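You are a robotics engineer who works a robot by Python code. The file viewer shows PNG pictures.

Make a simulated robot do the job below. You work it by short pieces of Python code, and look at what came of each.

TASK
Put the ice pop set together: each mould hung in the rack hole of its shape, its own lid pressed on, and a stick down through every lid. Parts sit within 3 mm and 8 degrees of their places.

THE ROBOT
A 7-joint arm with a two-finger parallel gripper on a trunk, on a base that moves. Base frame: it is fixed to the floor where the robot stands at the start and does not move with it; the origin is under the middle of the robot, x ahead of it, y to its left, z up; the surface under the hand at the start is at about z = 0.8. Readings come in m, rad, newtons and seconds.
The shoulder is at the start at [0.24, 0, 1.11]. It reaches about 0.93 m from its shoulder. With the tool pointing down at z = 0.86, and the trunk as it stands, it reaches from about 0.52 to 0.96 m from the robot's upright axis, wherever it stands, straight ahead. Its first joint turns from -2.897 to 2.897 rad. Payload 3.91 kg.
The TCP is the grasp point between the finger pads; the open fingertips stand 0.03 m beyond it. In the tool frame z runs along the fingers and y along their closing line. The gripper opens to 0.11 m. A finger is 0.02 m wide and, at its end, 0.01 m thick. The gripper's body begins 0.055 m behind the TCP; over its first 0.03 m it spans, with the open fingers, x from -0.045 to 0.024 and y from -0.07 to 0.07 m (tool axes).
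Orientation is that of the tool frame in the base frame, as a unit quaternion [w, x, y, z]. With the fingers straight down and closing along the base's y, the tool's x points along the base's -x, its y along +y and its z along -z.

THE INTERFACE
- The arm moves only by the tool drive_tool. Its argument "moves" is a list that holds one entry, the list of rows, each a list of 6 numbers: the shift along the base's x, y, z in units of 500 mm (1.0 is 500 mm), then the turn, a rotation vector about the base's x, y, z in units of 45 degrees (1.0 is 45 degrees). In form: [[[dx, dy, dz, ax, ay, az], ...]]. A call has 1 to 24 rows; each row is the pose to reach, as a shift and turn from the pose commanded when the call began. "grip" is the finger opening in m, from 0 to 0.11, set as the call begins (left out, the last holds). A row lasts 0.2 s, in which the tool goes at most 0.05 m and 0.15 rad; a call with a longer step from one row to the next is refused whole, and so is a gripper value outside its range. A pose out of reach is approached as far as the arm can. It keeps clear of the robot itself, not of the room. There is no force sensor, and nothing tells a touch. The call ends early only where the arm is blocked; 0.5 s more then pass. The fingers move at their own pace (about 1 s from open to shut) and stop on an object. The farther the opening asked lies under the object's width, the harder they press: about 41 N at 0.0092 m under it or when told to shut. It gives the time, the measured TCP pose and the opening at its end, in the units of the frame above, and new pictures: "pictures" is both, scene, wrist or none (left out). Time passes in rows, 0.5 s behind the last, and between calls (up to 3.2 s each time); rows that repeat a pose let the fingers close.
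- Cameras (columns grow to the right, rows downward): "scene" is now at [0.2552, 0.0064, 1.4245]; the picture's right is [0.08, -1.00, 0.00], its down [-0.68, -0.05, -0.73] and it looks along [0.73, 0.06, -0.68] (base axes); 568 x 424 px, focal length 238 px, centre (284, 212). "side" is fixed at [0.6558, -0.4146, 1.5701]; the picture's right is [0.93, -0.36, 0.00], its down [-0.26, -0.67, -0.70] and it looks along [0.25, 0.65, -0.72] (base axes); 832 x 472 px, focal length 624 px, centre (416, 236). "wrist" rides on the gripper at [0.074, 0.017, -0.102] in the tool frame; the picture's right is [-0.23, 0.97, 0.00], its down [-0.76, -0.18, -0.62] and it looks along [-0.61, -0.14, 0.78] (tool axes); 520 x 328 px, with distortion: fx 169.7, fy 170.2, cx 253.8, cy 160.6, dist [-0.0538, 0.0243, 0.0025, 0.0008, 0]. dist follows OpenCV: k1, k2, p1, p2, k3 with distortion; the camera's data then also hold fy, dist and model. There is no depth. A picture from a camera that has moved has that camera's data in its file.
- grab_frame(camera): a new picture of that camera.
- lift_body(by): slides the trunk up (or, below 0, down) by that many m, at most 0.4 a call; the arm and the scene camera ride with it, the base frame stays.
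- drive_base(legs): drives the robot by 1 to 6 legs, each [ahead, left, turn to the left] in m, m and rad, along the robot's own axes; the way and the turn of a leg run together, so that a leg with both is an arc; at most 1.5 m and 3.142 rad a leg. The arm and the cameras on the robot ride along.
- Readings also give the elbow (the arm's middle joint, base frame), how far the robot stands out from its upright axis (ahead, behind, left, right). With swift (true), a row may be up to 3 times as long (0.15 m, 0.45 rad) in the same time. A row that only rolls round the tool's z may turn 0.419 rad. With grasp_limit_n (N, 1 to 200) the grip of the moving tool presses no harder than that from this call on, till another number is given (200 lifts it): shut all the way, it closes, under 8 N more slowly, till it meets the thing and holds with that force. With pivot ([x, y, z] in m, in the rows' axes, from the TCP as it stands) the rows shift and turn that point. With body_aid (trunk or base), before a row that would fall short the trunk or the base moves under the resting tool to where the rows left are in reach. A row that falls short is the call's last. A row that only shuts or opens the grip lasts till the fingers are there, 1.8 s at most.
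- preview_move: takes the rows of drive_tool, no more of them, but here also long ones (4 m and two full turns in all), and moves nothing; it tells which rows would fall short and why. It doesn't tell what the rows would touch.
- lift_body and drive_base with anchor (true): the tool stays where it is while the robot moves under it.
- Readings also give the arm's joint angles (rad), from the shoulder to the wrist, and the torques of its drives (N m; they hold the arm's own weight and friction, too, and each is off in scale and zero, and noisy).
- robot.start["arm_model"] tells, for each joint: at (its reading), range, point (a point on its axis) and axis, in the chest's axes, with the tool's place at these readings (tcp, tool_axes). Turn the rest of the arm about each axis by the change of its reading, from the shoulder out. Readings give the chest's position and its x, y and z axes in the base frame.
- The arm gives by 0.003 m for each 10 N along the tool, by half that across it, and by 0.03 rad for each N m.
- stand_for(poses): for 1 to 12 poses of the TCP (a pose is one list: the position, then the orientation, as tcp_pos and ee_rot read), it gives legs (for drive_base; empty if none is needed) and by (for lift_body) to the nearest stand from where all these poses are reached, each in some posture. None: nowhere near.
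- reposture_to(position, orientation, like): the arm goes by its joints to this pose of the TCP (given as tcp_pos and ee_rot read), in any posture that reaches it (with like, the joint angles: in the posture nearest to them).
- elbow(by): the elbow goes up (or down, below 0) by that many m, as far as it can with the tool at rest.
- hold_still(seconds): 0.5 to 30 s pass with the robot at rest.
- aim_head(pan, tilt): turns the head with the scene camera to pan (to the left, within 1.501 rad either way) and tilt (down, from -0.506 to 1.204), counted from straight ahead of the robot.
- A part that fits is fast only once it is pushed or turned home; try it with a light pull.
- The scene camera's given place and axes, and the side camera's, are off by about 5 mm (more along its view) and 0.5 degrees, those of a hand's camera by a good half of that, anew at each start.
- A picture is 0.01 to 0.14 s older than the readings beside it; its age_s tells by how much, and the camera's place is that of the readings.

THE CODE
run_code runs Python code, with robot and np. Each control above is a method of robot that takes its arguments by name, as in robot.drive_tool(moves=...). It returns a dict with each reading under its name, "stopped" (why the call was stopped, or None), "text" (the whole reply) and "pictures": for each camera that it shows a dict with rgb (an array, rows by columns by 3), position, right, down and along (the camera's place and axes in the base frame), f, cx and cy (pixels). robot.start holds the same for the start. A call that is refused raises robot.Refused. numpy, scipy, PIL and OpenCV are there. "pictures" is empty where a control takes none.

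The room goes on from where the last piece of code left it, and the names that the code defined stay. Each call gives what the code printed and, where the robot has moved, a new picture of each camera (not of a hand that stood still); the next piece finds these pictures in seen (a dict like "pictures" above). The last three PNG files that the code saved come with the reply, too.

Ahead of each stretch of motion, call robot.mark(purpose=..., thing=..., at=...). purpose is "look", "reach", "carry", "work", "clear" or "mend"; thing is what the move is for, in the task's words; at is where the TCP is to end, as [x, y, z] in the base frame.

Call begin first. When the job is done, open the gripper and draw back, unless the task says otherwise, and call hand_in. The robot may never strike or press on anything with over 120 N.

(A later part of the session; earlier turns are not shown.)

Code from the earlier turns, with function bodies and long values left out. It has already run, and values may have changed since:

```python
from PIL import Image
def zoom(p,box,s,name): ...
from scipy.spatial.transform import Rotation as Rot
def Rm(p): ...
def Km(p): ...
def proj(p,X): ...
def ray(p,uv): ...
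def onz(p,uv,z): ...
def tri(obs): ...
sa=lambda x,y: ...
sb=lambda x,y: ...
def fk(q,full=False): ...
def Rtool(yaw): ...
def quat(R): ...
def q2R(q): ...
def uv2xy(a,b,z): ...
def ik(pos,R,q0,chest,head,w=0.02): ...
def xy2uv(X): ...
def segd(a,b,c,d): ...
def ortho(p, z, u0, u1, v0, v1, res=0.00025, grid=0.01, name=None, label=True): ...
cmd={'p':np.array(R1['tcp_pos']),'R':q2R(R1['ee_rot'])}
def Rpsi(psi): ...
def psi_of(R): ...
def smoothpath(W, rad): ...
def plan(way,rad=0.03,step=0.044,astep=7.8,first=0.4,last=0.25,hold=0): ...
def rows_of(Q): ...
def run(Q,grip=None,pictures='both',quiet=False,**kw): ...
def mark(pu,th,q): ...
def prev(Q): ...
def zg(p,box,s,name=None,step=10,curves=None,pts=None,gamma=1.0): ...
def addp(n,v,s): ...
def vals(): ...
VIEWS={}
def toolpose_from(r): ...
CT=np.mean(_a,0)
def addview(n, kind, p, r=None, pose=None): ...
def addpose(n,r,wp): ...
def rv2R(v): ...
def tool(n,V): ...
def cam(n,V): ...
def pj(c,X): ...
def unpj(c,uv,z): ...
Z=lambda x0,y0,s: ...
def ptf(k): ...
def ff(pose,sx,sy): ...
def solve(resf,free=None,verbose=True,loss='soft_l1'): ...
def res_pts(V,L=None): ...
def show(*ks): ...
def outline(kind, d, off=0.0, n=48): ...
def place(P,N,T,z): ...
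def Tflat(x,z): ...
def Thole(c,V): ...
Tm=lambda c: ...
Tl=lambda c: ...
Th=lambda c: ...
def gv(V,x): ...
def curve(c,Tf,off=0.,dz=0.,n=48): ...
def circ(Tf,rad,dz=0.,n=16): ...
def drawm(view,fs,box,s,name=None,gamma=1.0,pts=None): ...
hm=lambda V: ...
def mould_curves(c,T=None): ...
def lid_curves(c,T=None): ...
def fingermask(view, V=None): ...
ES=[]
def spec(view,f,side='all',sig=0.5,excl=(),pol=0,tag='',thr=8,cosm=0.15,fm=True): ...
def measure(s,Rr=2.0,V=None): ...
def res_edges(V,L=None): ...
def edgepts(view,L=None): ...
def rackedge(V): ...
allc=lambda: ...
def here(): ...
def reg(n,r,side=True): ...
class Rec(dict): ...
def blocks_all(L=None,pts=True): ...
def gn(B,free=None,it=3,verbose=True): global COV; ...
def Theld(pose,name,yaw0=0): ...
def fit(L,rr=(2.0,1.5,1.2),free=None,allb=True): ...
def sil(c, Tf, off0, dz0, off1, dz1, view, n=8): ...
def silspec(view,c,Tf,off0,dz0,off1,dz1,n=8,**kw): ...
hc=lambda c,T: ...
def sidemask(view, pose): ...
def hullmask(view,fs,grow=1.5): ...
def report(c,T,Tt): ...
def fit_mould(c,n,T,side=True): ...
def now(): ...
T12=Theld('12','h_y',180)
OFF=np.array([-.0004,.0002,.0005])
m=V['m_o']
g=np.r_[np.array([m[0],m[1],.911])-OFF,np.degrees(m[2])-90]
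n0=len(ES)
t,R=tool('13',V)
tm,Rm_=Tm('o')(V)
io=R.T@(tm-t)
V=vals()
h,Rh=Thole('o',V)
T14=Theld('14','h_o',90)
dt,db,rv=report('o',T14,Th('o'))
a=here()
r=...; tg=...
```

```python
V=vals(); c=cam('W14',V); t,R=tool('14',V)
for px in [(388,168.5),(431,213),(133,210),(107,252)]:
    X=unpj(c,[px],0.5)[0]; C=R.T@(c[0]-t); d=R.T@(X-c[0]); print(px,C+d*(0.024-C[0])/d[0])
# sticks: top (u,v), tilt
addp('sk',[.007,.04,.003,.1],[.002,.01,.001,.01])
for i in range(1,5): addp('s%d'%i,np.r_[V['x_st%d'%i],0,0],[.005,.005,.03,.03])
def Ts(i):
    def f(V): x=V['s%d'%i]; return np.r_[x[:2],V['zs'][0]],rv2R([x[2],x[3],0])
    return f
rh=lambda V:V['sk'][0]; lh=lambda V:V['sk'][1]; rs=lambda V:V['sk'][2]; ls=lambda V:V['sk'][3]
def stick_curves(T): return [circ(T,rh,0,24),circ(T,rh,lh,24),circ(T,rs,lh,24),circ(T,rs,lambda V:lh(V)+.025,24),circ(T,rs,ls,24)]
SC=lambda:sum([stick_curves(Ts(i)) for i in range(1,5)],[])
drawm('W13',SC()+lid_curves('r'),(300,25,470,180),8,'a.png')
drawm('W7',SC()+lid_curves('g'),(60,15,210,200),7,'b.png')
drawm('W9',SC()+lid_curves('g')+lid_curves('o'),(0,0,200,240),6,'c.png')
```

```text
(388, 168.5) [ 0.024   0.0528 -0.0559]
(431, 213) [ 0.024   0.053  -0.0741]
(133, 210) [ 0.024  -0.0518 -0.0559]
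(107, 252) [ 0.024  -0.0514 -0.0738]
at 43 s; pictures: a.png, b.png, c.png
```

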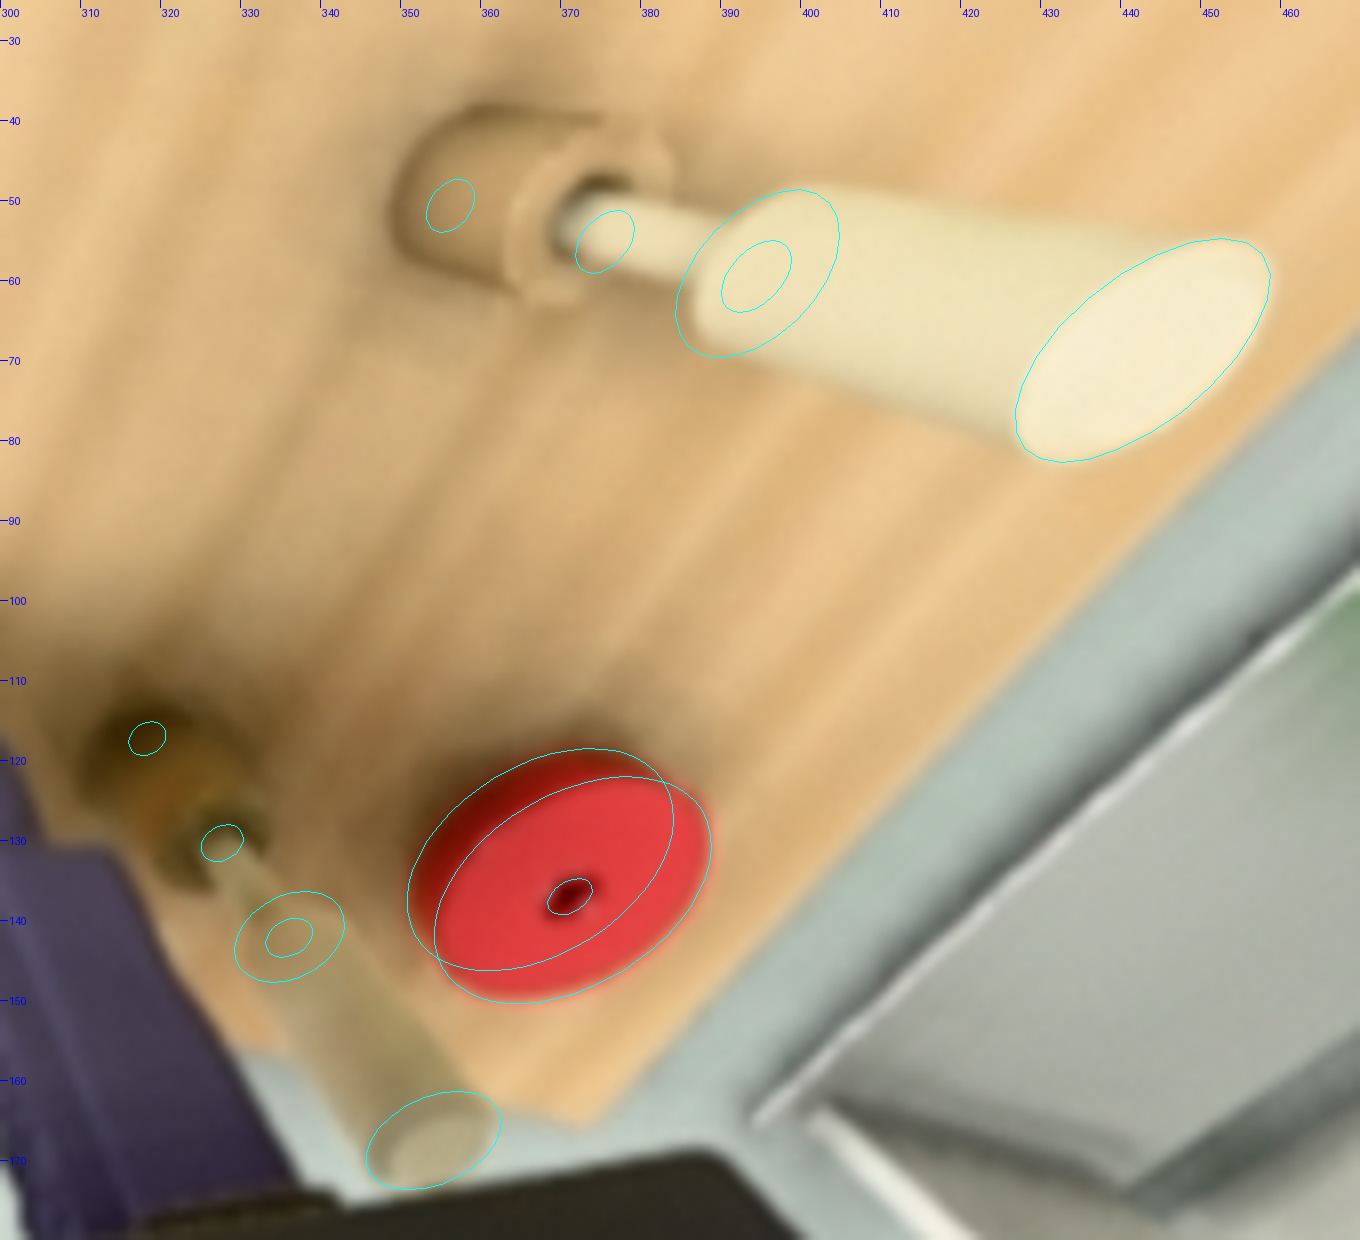

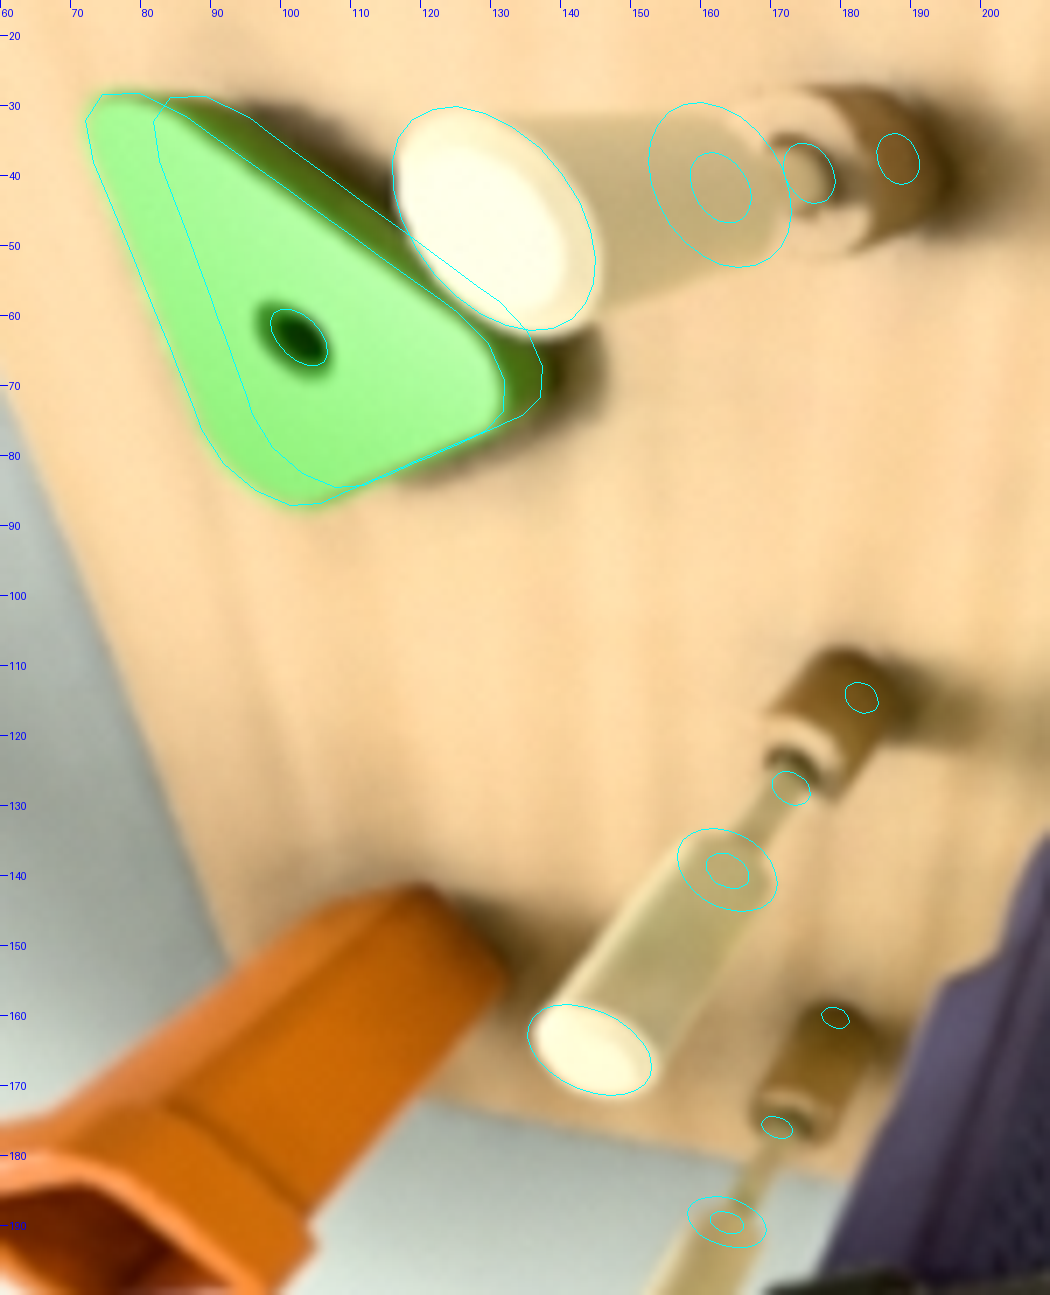

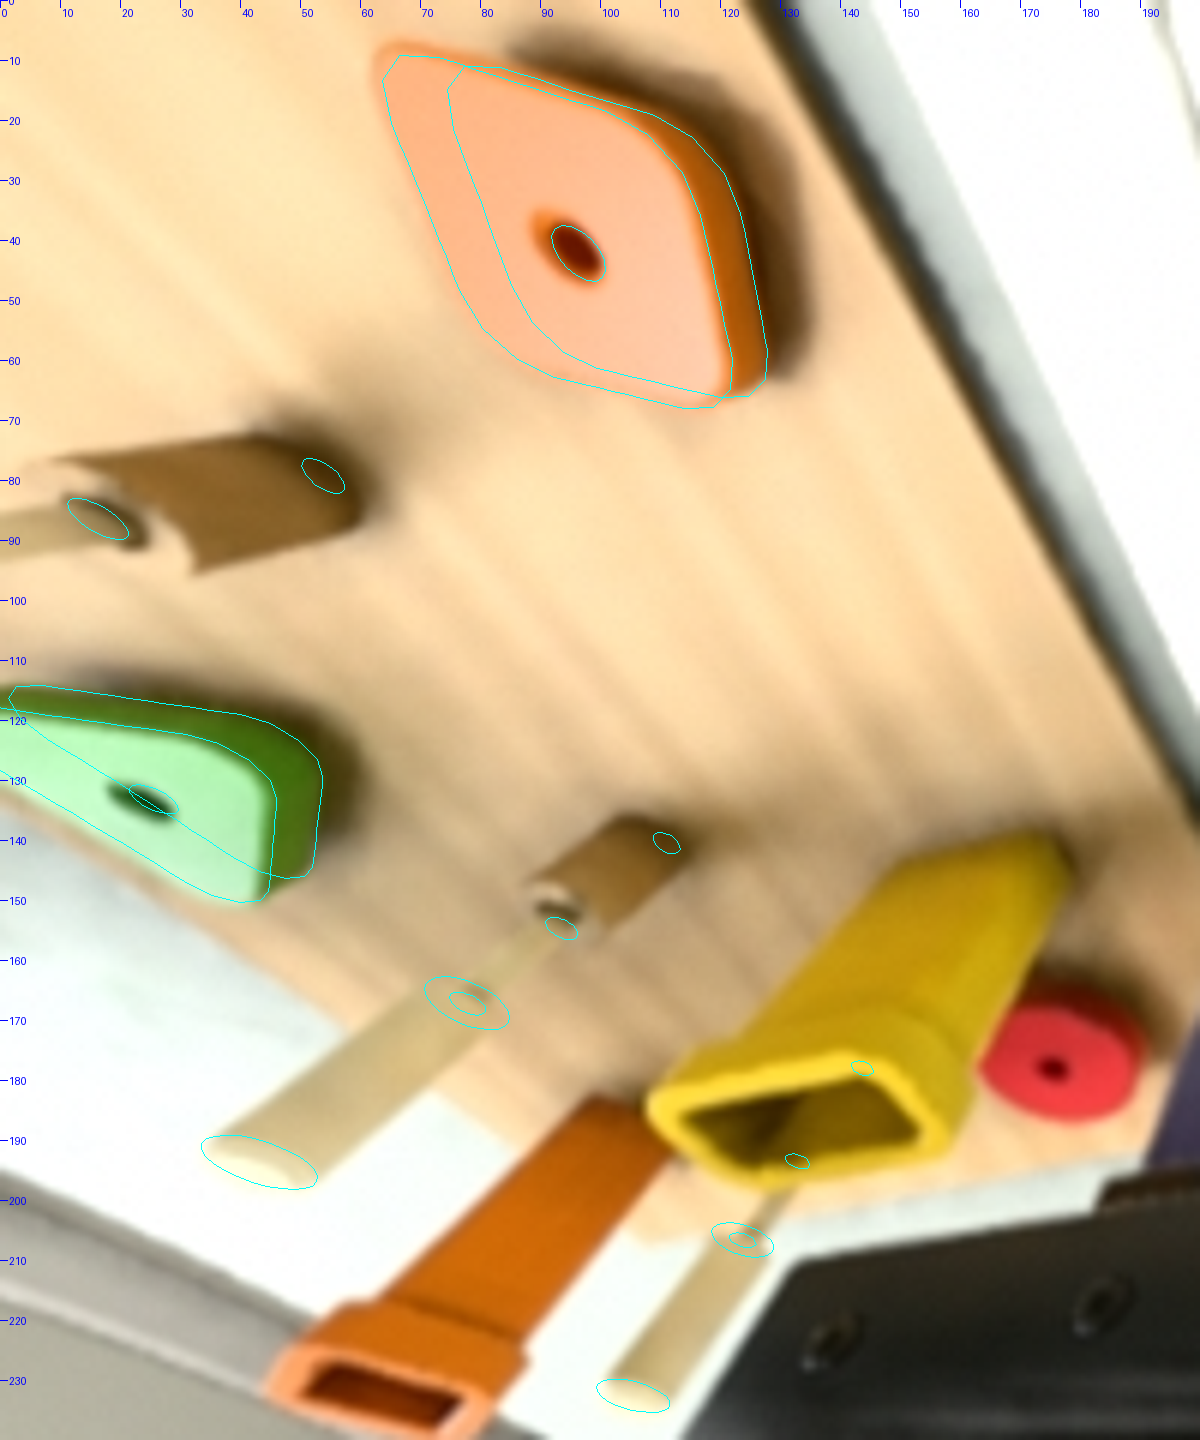

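```python
a=here()
mark("clear","orange mould",np.r_[a[:2],0.95])
r=run(a,grip=0.058,pictures='none',quiet=True)
OFF=np.array([-.0003,.0003,.0005])
V=vals(); m=V['l_r']
g=np.r_[np.array([m[0],m[1],V['zl'][0]+.0218])-OFF,-90]
mark("reach","red lid",g)
r=run(plan([np.r_[a[:2],0.955,a[3]],np.r_[g[:2],0.955,g[3]],g],rad=[0.02,0.045],step=0.04,first=0.3,last=0.2)); reg('16',r)
def fit_lid_on_board(c,n):
    n0=len(ES); W='W'+n
    spec(W,curve(c,Tl(c),'o_lid'),'far');spec(W,circ(Tl(c),'r_lh'),'all',pol=1,sig=.7);spec(W,curve(c,Tl(c),'o_lid','hl'),'near',cosm=.4,sig=1);spec(W,curve(c,Tl(c),'o_lid'),'near',cosm=.4,sig=1,pol=-1)
    fit(ES[n0:]); show('l_'+c,'zl','hl','p_'+n)
    V=vals(); t,R=tool(n,V); tm,_=Tl(c)(V); io=R.T@(tm-t); print('in tool',io,'yaw',np.degrees(V['l_'+c][2]))
    drawm(W,lid_curves(c),(190,80,330,190),7,'a.png',pts=edgepts(W)); return io
io=fit_lid_on_board('r','16')
zg(VIEWS['S16']['p'],(440,160,630,400),5,'b.png')
```

```text
#20 t 44.1 cmd [  1.0378  -0.3347   0.9149 -90.3473] err mm [-0.8  1.5  1.1] deg [-0.03 -0.16 -0.04] w 0.0577 stop None
#21 t 46.6 cmd [  0.8948  -0.3398   0.8448 -90.    ] err mm [-0.1  1.   0.5] deg [0.25 0.04 0.19] w 0.0577 stop None
   q [1.216, 1.618, -1.772, 1.553, -1.517, 1.37, -1.246] tau [-0.42, 20.4, 5.37, -0.23, 0.18, -0.09, 0.26] trunk [-0.625, 0.057]
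cost 674 n 2943
cost 652 n 2938
cost 649 n 2937
l_r [ 894.4 -339.4  211.5] +- [ 0.3  0.4 57.1]
zl [823.5] +- [0.7]
hl [9.3] +- [0.9]
p_16 [ 0.3 -0.4  0.3 -0.1 -0.2  0. ] +- [0.3 0.4 0.4 2.  2.  2. ]
in tool [-0.0004 -0.0006  0.0221] yaw 12.120040753766267
at 47 s; pictures: scene, wrist, side, a.png, b.png
```

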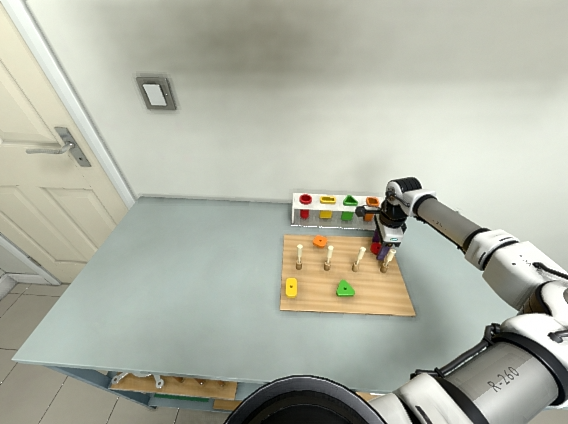

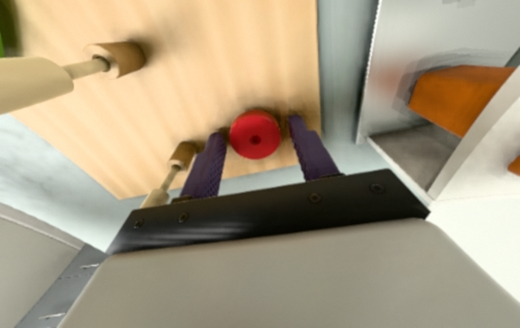

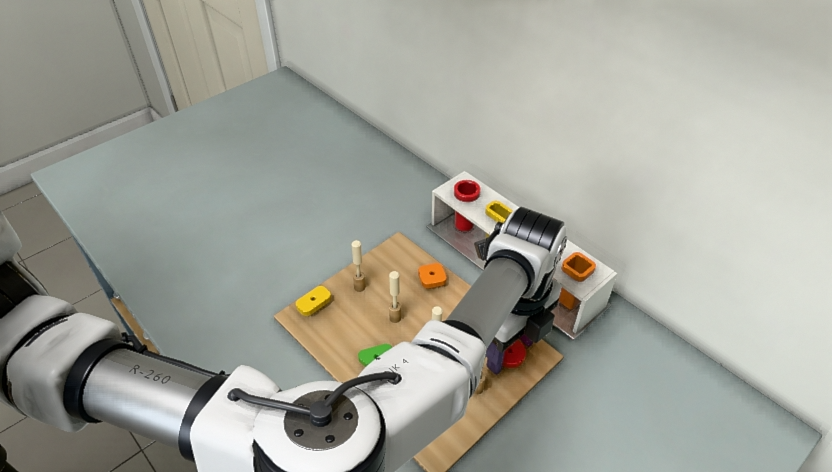

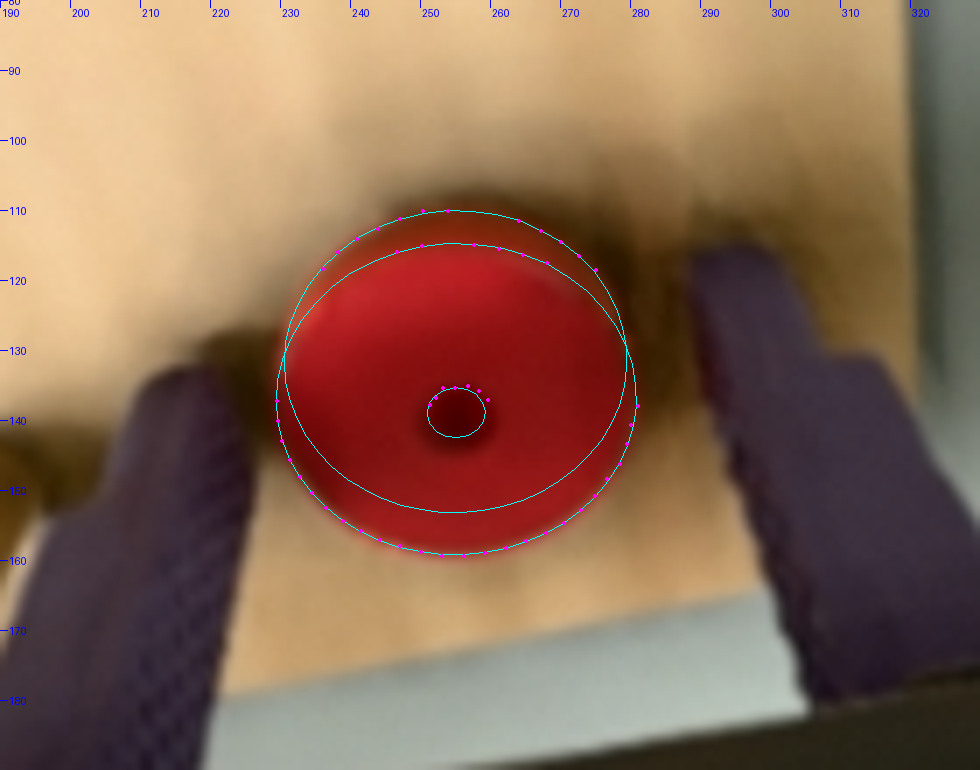

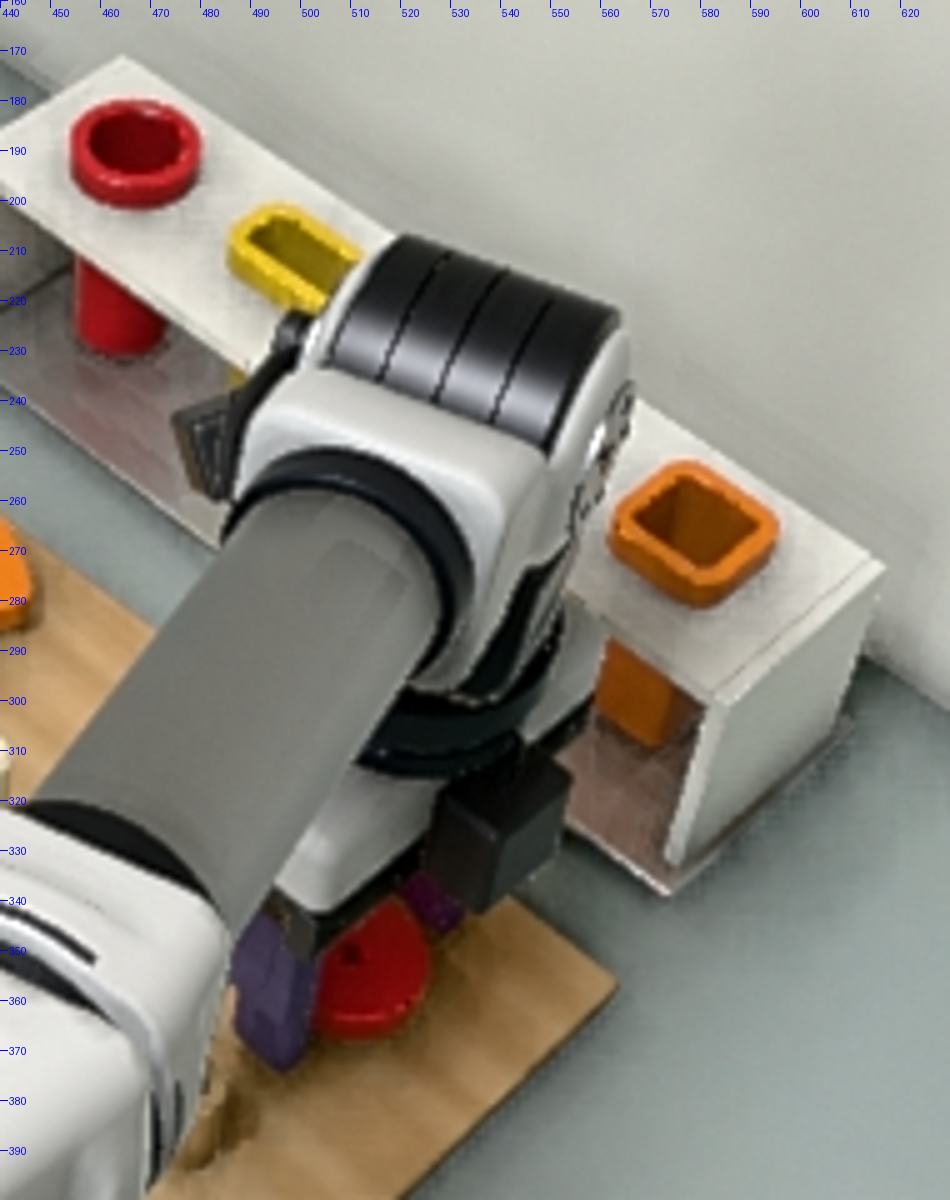

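```python
V=vals()
addp('zk',V['zr'][0]+.012,.003)
for c in 'rygo':
    h,Rh=Thole(c,V); addp('k_'+c,[h[0],h[1],np.arctan2(Rh[1,0],Rh[0,0])],[.002,.002,.05])
Tk=lambda c:(lambda V:Tflat(V['k_'+c],V['zk'][0]))
n0=len(ES)
for vw,cs in dict(S13='ryg',S16='ro',W11='r',W12='r',W14='g',W15='g').items():
    for c in cs:
        spec(vw,curve(c,Tk(c)),'far' if vw[0]=='S' else 'far');spec(vw,curve(c,Tk(c),'o_cav'),'all',pol=1)
        if vw[0]=='S': spec(vw,curve(c,Tk(c),0,'hc'),'near',cosm=.3,sig=.8)
for vw in ['W12','W15']: spec(vw,rackedge,'all',pol=-1,excl=[(222,95,290,200)],sig=.7)
fit(ES[n0:]); show('zk','zr','hc','k_r','k_y','k_g','k_o','rack','pitch')
r=run(here(),grip=0.0,pictures='none',grasp_limit_n=45)
assert 0.037<r['gripper_width']<0.046
V=vals(); k=V['k_r']
tg=np.r_[k[0]+.0005,k[1]+.0004-.0002,0.9405,-90]
mark("carry","red lid",np.r_[tg[:2],0.926])
a=here()
r=run(plan([np.r_[a[:2],0.965,a[3]],np.r_[tg[:2],0.965,-90],tg],rad=[0.045,0.02],step=0.044,first=0.3,last=0.2)); reg('17',r)
addp('hL_r',[io[0],0,io[2],0,0,0],[.001,.0007,.001,.03,.02,1e-4]); T17=Theld('17','hL_r')
addp('o_plug',-.0065,.002);addp('hp',.018,.002)
lc=lambda c,T:lid_curves(c,T)+[curve(c,T,'o_plug','hp'),curve(c,Tk(c)),curve(c,Tk(c),'o_cav'),curve(c,Tk(c),0,'hc')]
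drawm('W17',lc('r',T17),(210,80,300,175),10,'a.png');drawm('S17',lc('r',T17),(440,155,500,215),14,'b.png');zg(VIEWS['S17']['p'],(440,155,500,215),14,'c.png')
```

```text
cost 1016 n 3649
cost 856 n 3719
cost 855 n 3744
zk [894.4] +- [0.7]
zr [882.4] +- [0.7]
hc [10.7] +- [0.3]
k_r [1035.1 -109.3    2. ] +- [ 0.3  0.4 50. ]
k_y [1036.4 -184.4 1570.8] +- [ 0.3  0.4 15.8]
k_g [1035.9 -258.8    4. ] +- [0.3 0.4 3.5]
k_o [1037.1 -333.4   -1.1] +- [ 0.4  0.4 20.1]
rack [1036.6 -220.9    2.2] +- [0.3 0.4 1.4]
pitch [75.] +- [0.1]
#22 t 47.8 cmd [  0.8948  -0.3398   0.8448 -90.    ] err mm [0.1 1.1 0.7] deg [0.25 0.04 0.19] w 0.0422 stop None
   q [1.216, 1.618, -1.772, 1.553, -1.517, 1.37, -1.246] tau [-0.59, 20.9, 5.39, 0.11, 0.27, -0.04, 0.19] trunk [-0.625, 0.057]
#23 t 50.7 cmd [  1.0356  -0.1091   0.9405 -90.    ] err mm [ 0.9  0.3 -0.3] deg [0.25 0.04 0.19] w 0.0422 stop None
   q [0.588, 1.714, -1.691, 1.138, -1.388, 1.522, -1.037] tau [0.09, 24.38, 4.91, -0.48, 0.29, -0.06, 0.17] trunk [-0.625, 0.057]
at 51 s; pictures: scene, wrist, side, a.png, b.png, c.png
```

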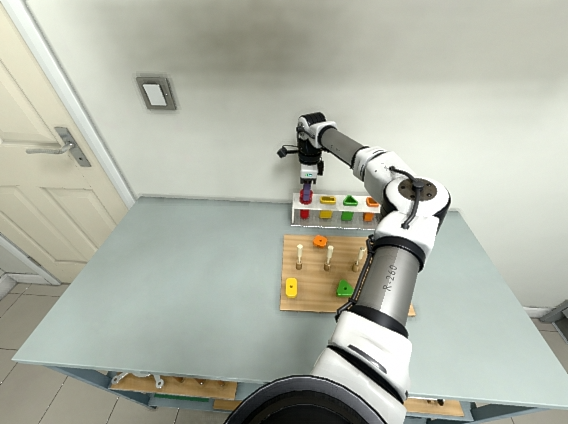

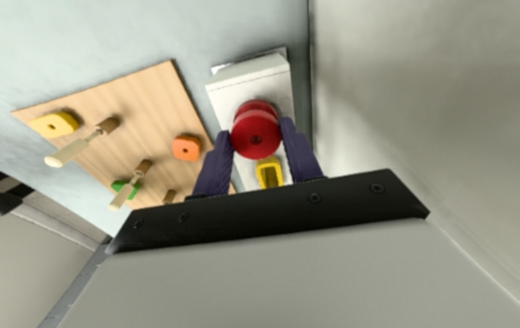

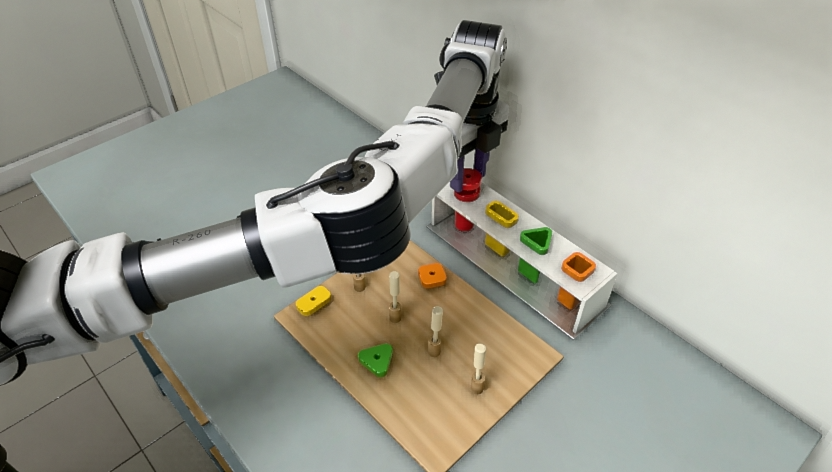

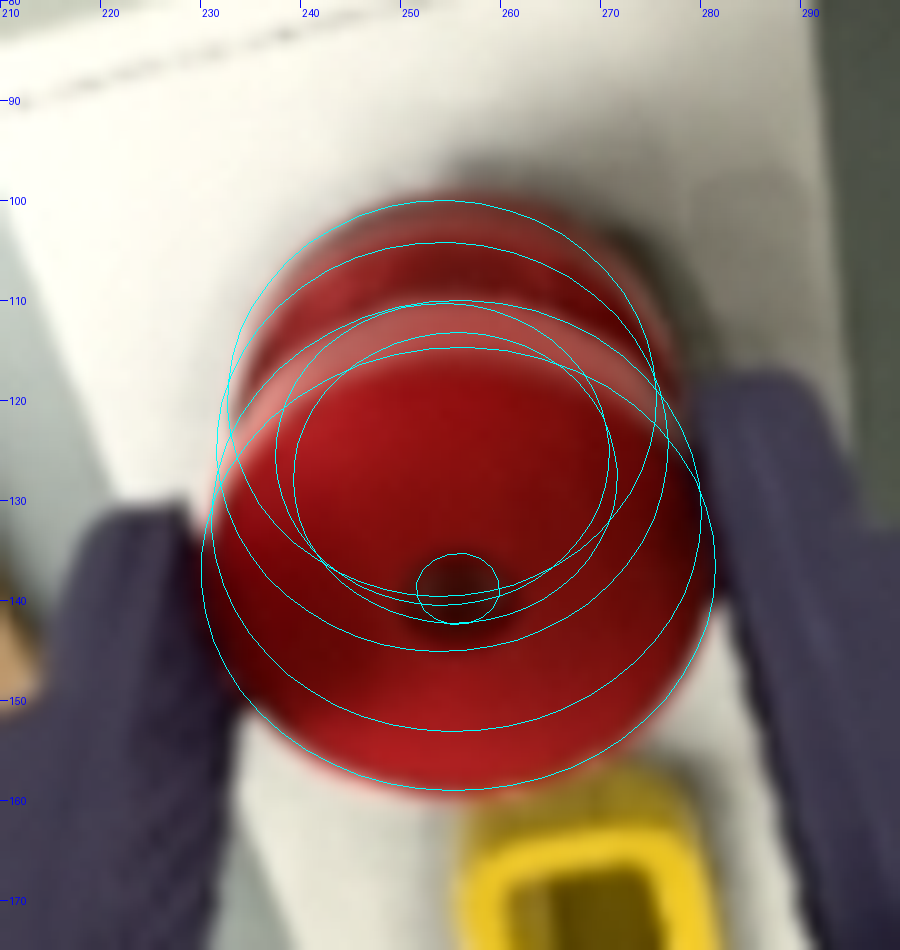

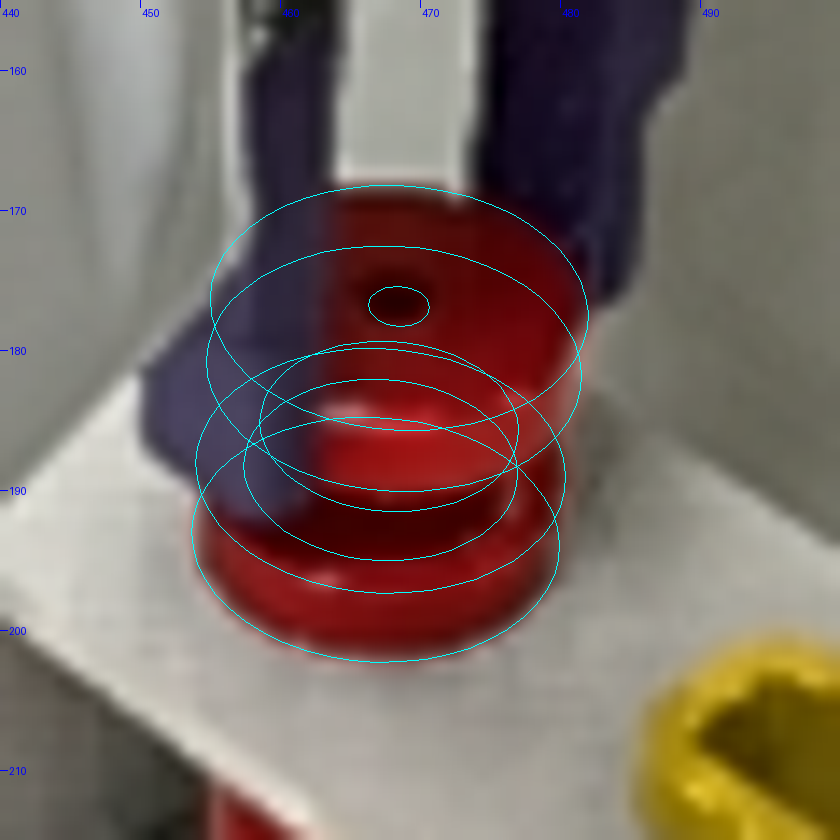

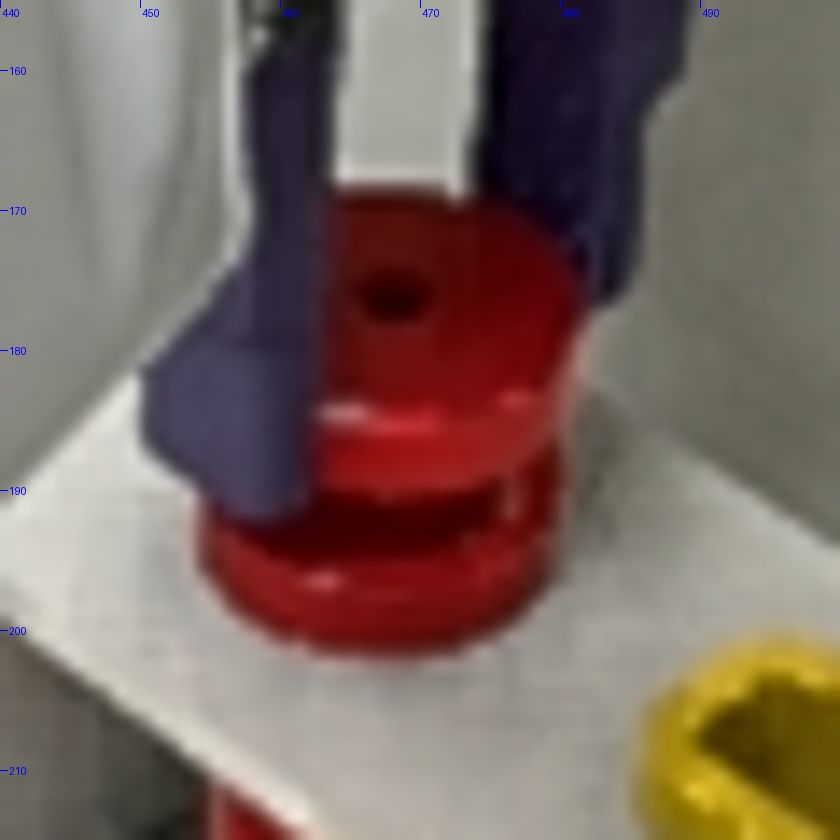

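```python
def fit_lid(c,n,T,side=True,others='',board=''):
    n0=len(ES); W='W'+n; S='S'+n
    spec(W,curve(c,T,'o_lid'),'far');spec(W,curve(c,T,'o_lid'),'near',cosm=.4,sig=.8);spec(W,curve(c,T,'o_lid','hl'),'near',cosm=.4,sig=.8)
    lm=hullmask(W,[curve(c,T),curve(c,T,0,'hl')],1.5)
    spec(W,curve(c,Tk(c),0,'hc'),'near',cosm=.15,excl=[lm],sig=.7)
    allm=hullmask(W,[curve(c,T),curve(c,T,0,'hl'),curve(c,Tk(c),0,'hc')],3)
    spec(W,rackedge,'all',pol=-1,excl=[allm],sig=.6)
    for k in others:
        spec(W,curve(k,Tk(k),'o_cav'),'all',pol=1,excl=[allm]);spec(W,curve(k,Tk(k)),'far',excl=[allm])
    for k in board: spec(W,circ(Tl(k),'r_lh'),'all',pol=1,thr=15,sig=.7)
    if side:
        ex=[sidemask(S,n)]
        spec(S,curve(c,T,'o_lid'),'far',excl=ex,sig=.8);spec(S,circ(T,'r_lh'),'all',pol=1,excl=ex,thr=4);spec(S,curve(c,T,'o_lid','hl'),'near',cosm=.3,excl=ex,sig=.7)
        spec(S,curve(c,Tk(c),0,'hc'),'near',cosm=.3,excl=ex,sig=.8)
    fit(ES[n0:])
    drawm(W,lc(c,T),(205,80,305,180),8,'a.png',pts=edgepts(W))
    if side:
        q=pj(cam(S,vals()),T(vals())[0])[0]; drawm(S,lc(c,T),(q[0]-30,q[1]-22,q[0]+30,q[1]+38),11,'b.png',pts=edgepts(S))
    V=vals(); t,R=T(V); h,Rh=Tk(c)(V); rv=np.degrees(Rot.from_matrix(R@Rh.T).as_rotvec())
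    print('lid top - rim',((t-h)*1000).round(2),'rot',rv.round(2),'tcp true-cmd',((tool(n,V)[0]-here()[:3])*1000).round(2)); return t-h,rv
dt,rv=fit_lid('r','17',T17,others='y',board='oy'); show('hL_r','p_17','hl','hc','zk','k_r','wrist')
```

```text
cost 915 n 3932
cost 906 n 3937
cost 899 n 3936
lid top - rim [-0.01  0.1  25.31] rot [  0.7    1.64 -89.97] tcp true-cmd [-0.25  0.28  0.25]
hL_r [-0.4  0.1 21.5  8.5 22.   0. ] +- [ 0.3  0.2  0.6 16.1 11.5  0.1]
p_17 [-1.1 -0.   0.6  0.1 -0.6 -1. ] +- [0.3 0.3 0.4 1.9 1.4 1.4]
hl [10.2] +- [0.4]
hc [10.7] +- [0.3]
zk [893.9] +- [0.6]
k_r [1035.4 -109.2    1.2] +- [ 0.3  0.4 50. ]
wrist [-1.8 -0.9  2.4  5.4 -0.6 -5.5] +- [0.2 0.4 0.6 1.1 1.  1.1]
at 51 s; pictures: a.png, b.png
```

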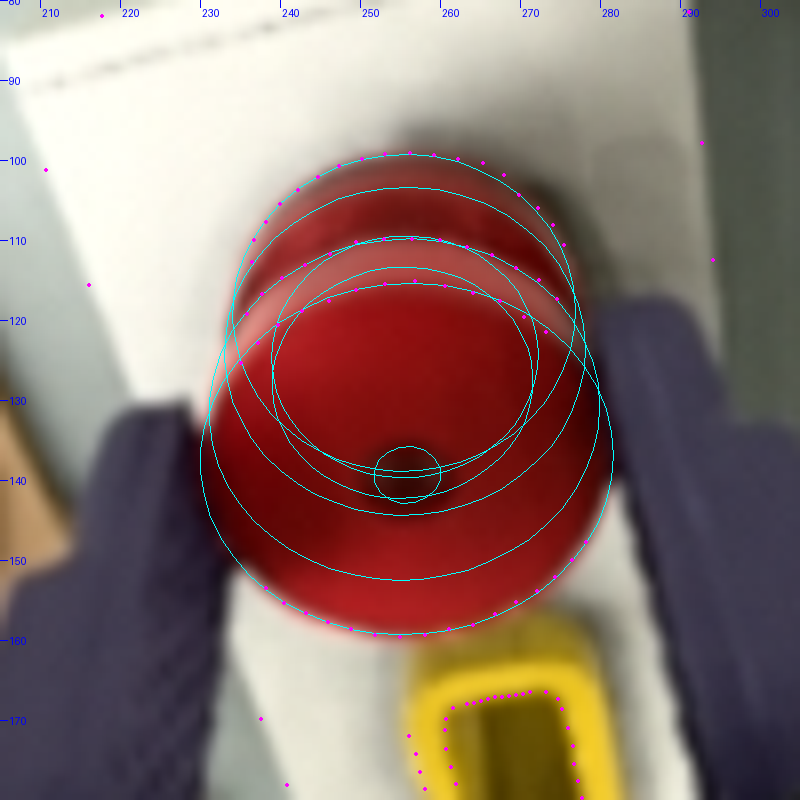

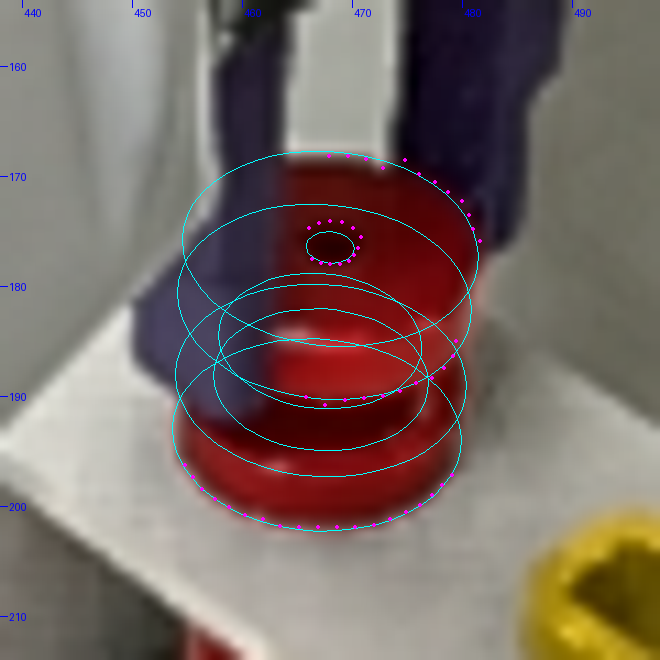

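```python
a=here(); seat=a[2]-(dt[2]-.0102); print(seat)
tg=np.r_[a[:2]-dt[:2],seat-.003,a[3]]
mark("work","red lid",tg)
Q=np.array([np.r_[tg[:2],z,tg[3]] for z in np.linspace(a[2],tg[2],6)[1:]])
r=run(Q); reg('18',r)
T18=Theld('18','hL_r')
drawm('W18',lc('r',T18),(205,80,305,180),8,'a.png');drawm('S18',lc('r',T18),(440,160,500,220),12,'b.png');zg(VIEWS['S18']['p'],(440,160,500,220),12,'c.png')
```

```text
0.9253937705895997
#24 t 51.9 cmd [  1.0356  -0.1092   0.9224 -90.    ] err mm [-0.5  1.3  3.2] deg [ 0.19 -0.28  0.1 ] w 0.0422 stop None
   q [0.59, 1.695, -1.703, 1.143, -1.403, 1.499, -1.031] tau [-0.13, 20.76, 3.8, -0.04, 0.22, -0.16, 0.21] trunk [-0.625, 0.057]
at 52 s; pictures: scene, wrist, side, a.png, b.png, c.png
```

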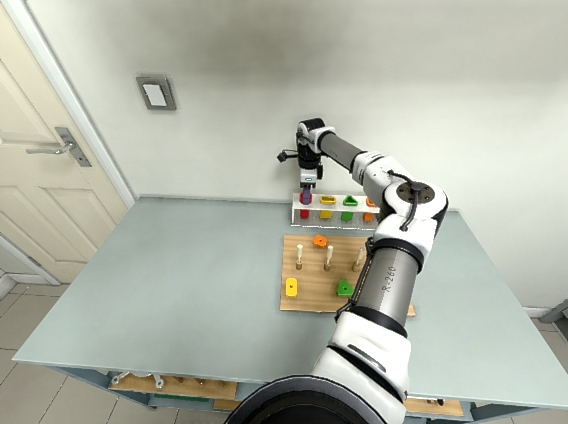

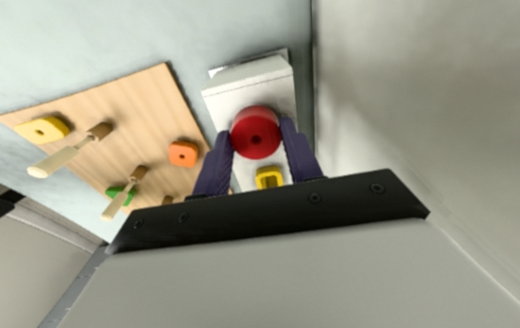

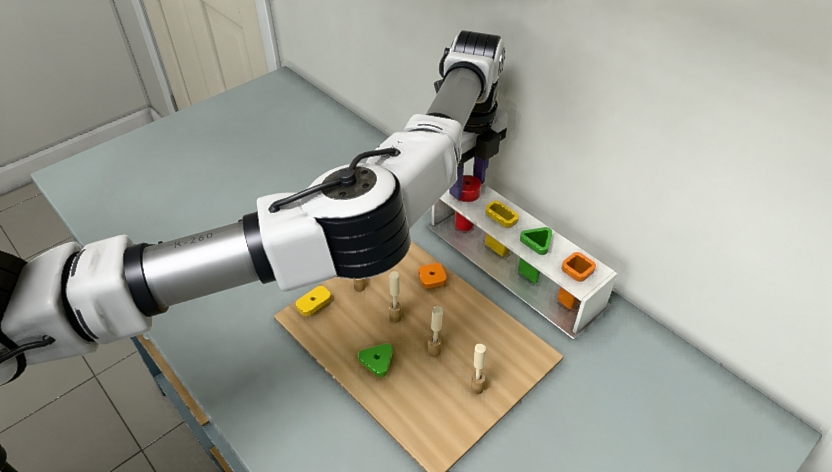

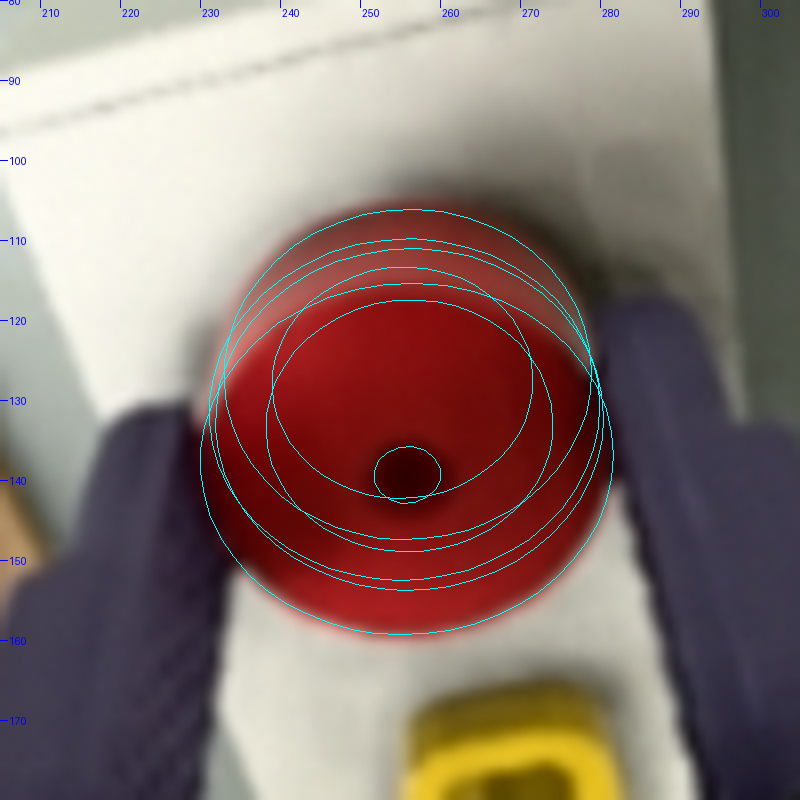

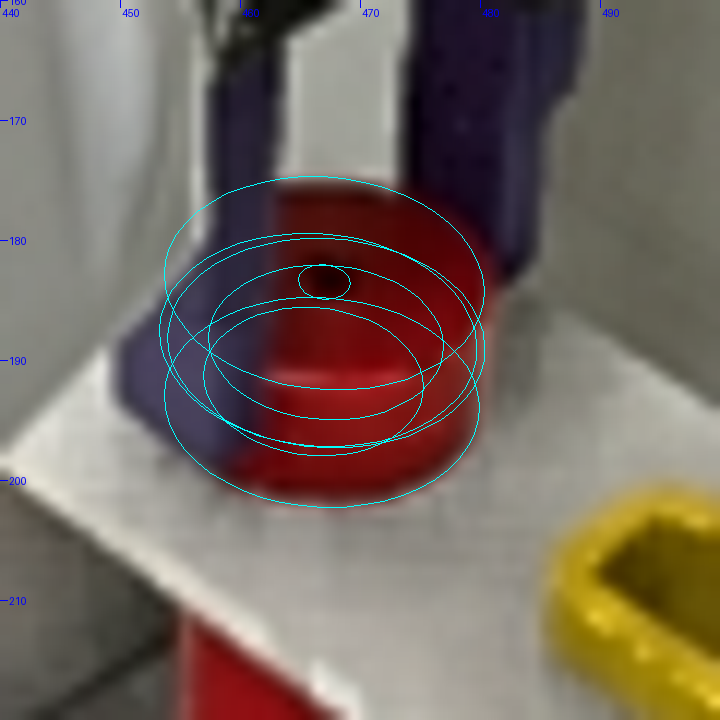

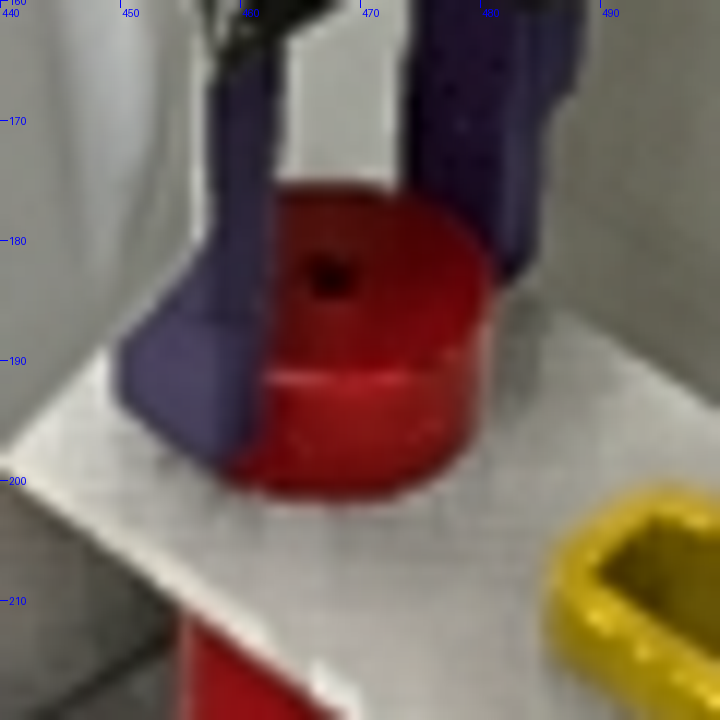

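```python
a=here(); tg=np.r_[a[:2],seat-.0105,a[3]]
mark("work","red lid",np.r_[a[:2],seat])
Q=np.array([np.r_[tg[:2],z,tg[3]] for z in np.linspace(a[2],tg[2],4)[1:]])
r=run(Q); reg('19',r)
T19=Theld('19','hL_r')
def sbs(views,box,s,name):
    ims=[zg(VIEWS[v]['p'],box,s) for v in views]; I=Image.new('RGB',(sum(i.width for i in ims),ims[0].height))
    for k,i in enumerate(ims): I.paste(i,(k*i.width,0))
    I.save(name)
sbs(['W18','W19'],(205,80,305,180),7,'a.png');sbs(['S18','S19'],(440,160,500,235),11,'b.png')
```

```text
#25 t 52.7 cmd [  1.0356  -0.1092   0.9149 -90.    ] err mm [-0.7  1.2 10.6] deg [ 0.17 -0.44  0.1 ] w 0.0422 stop None
   q [0.59, 1.691, -1.703, 1.143, -1.405, 1.494, -1.033] tau [-1.67, 12.06, 0.25, 0.16, 0.24, -0.21, 0.27] trunk [-0.625, 0.057]
at 53 s; pictures: scene, wrist, side, a.png, b.png
```

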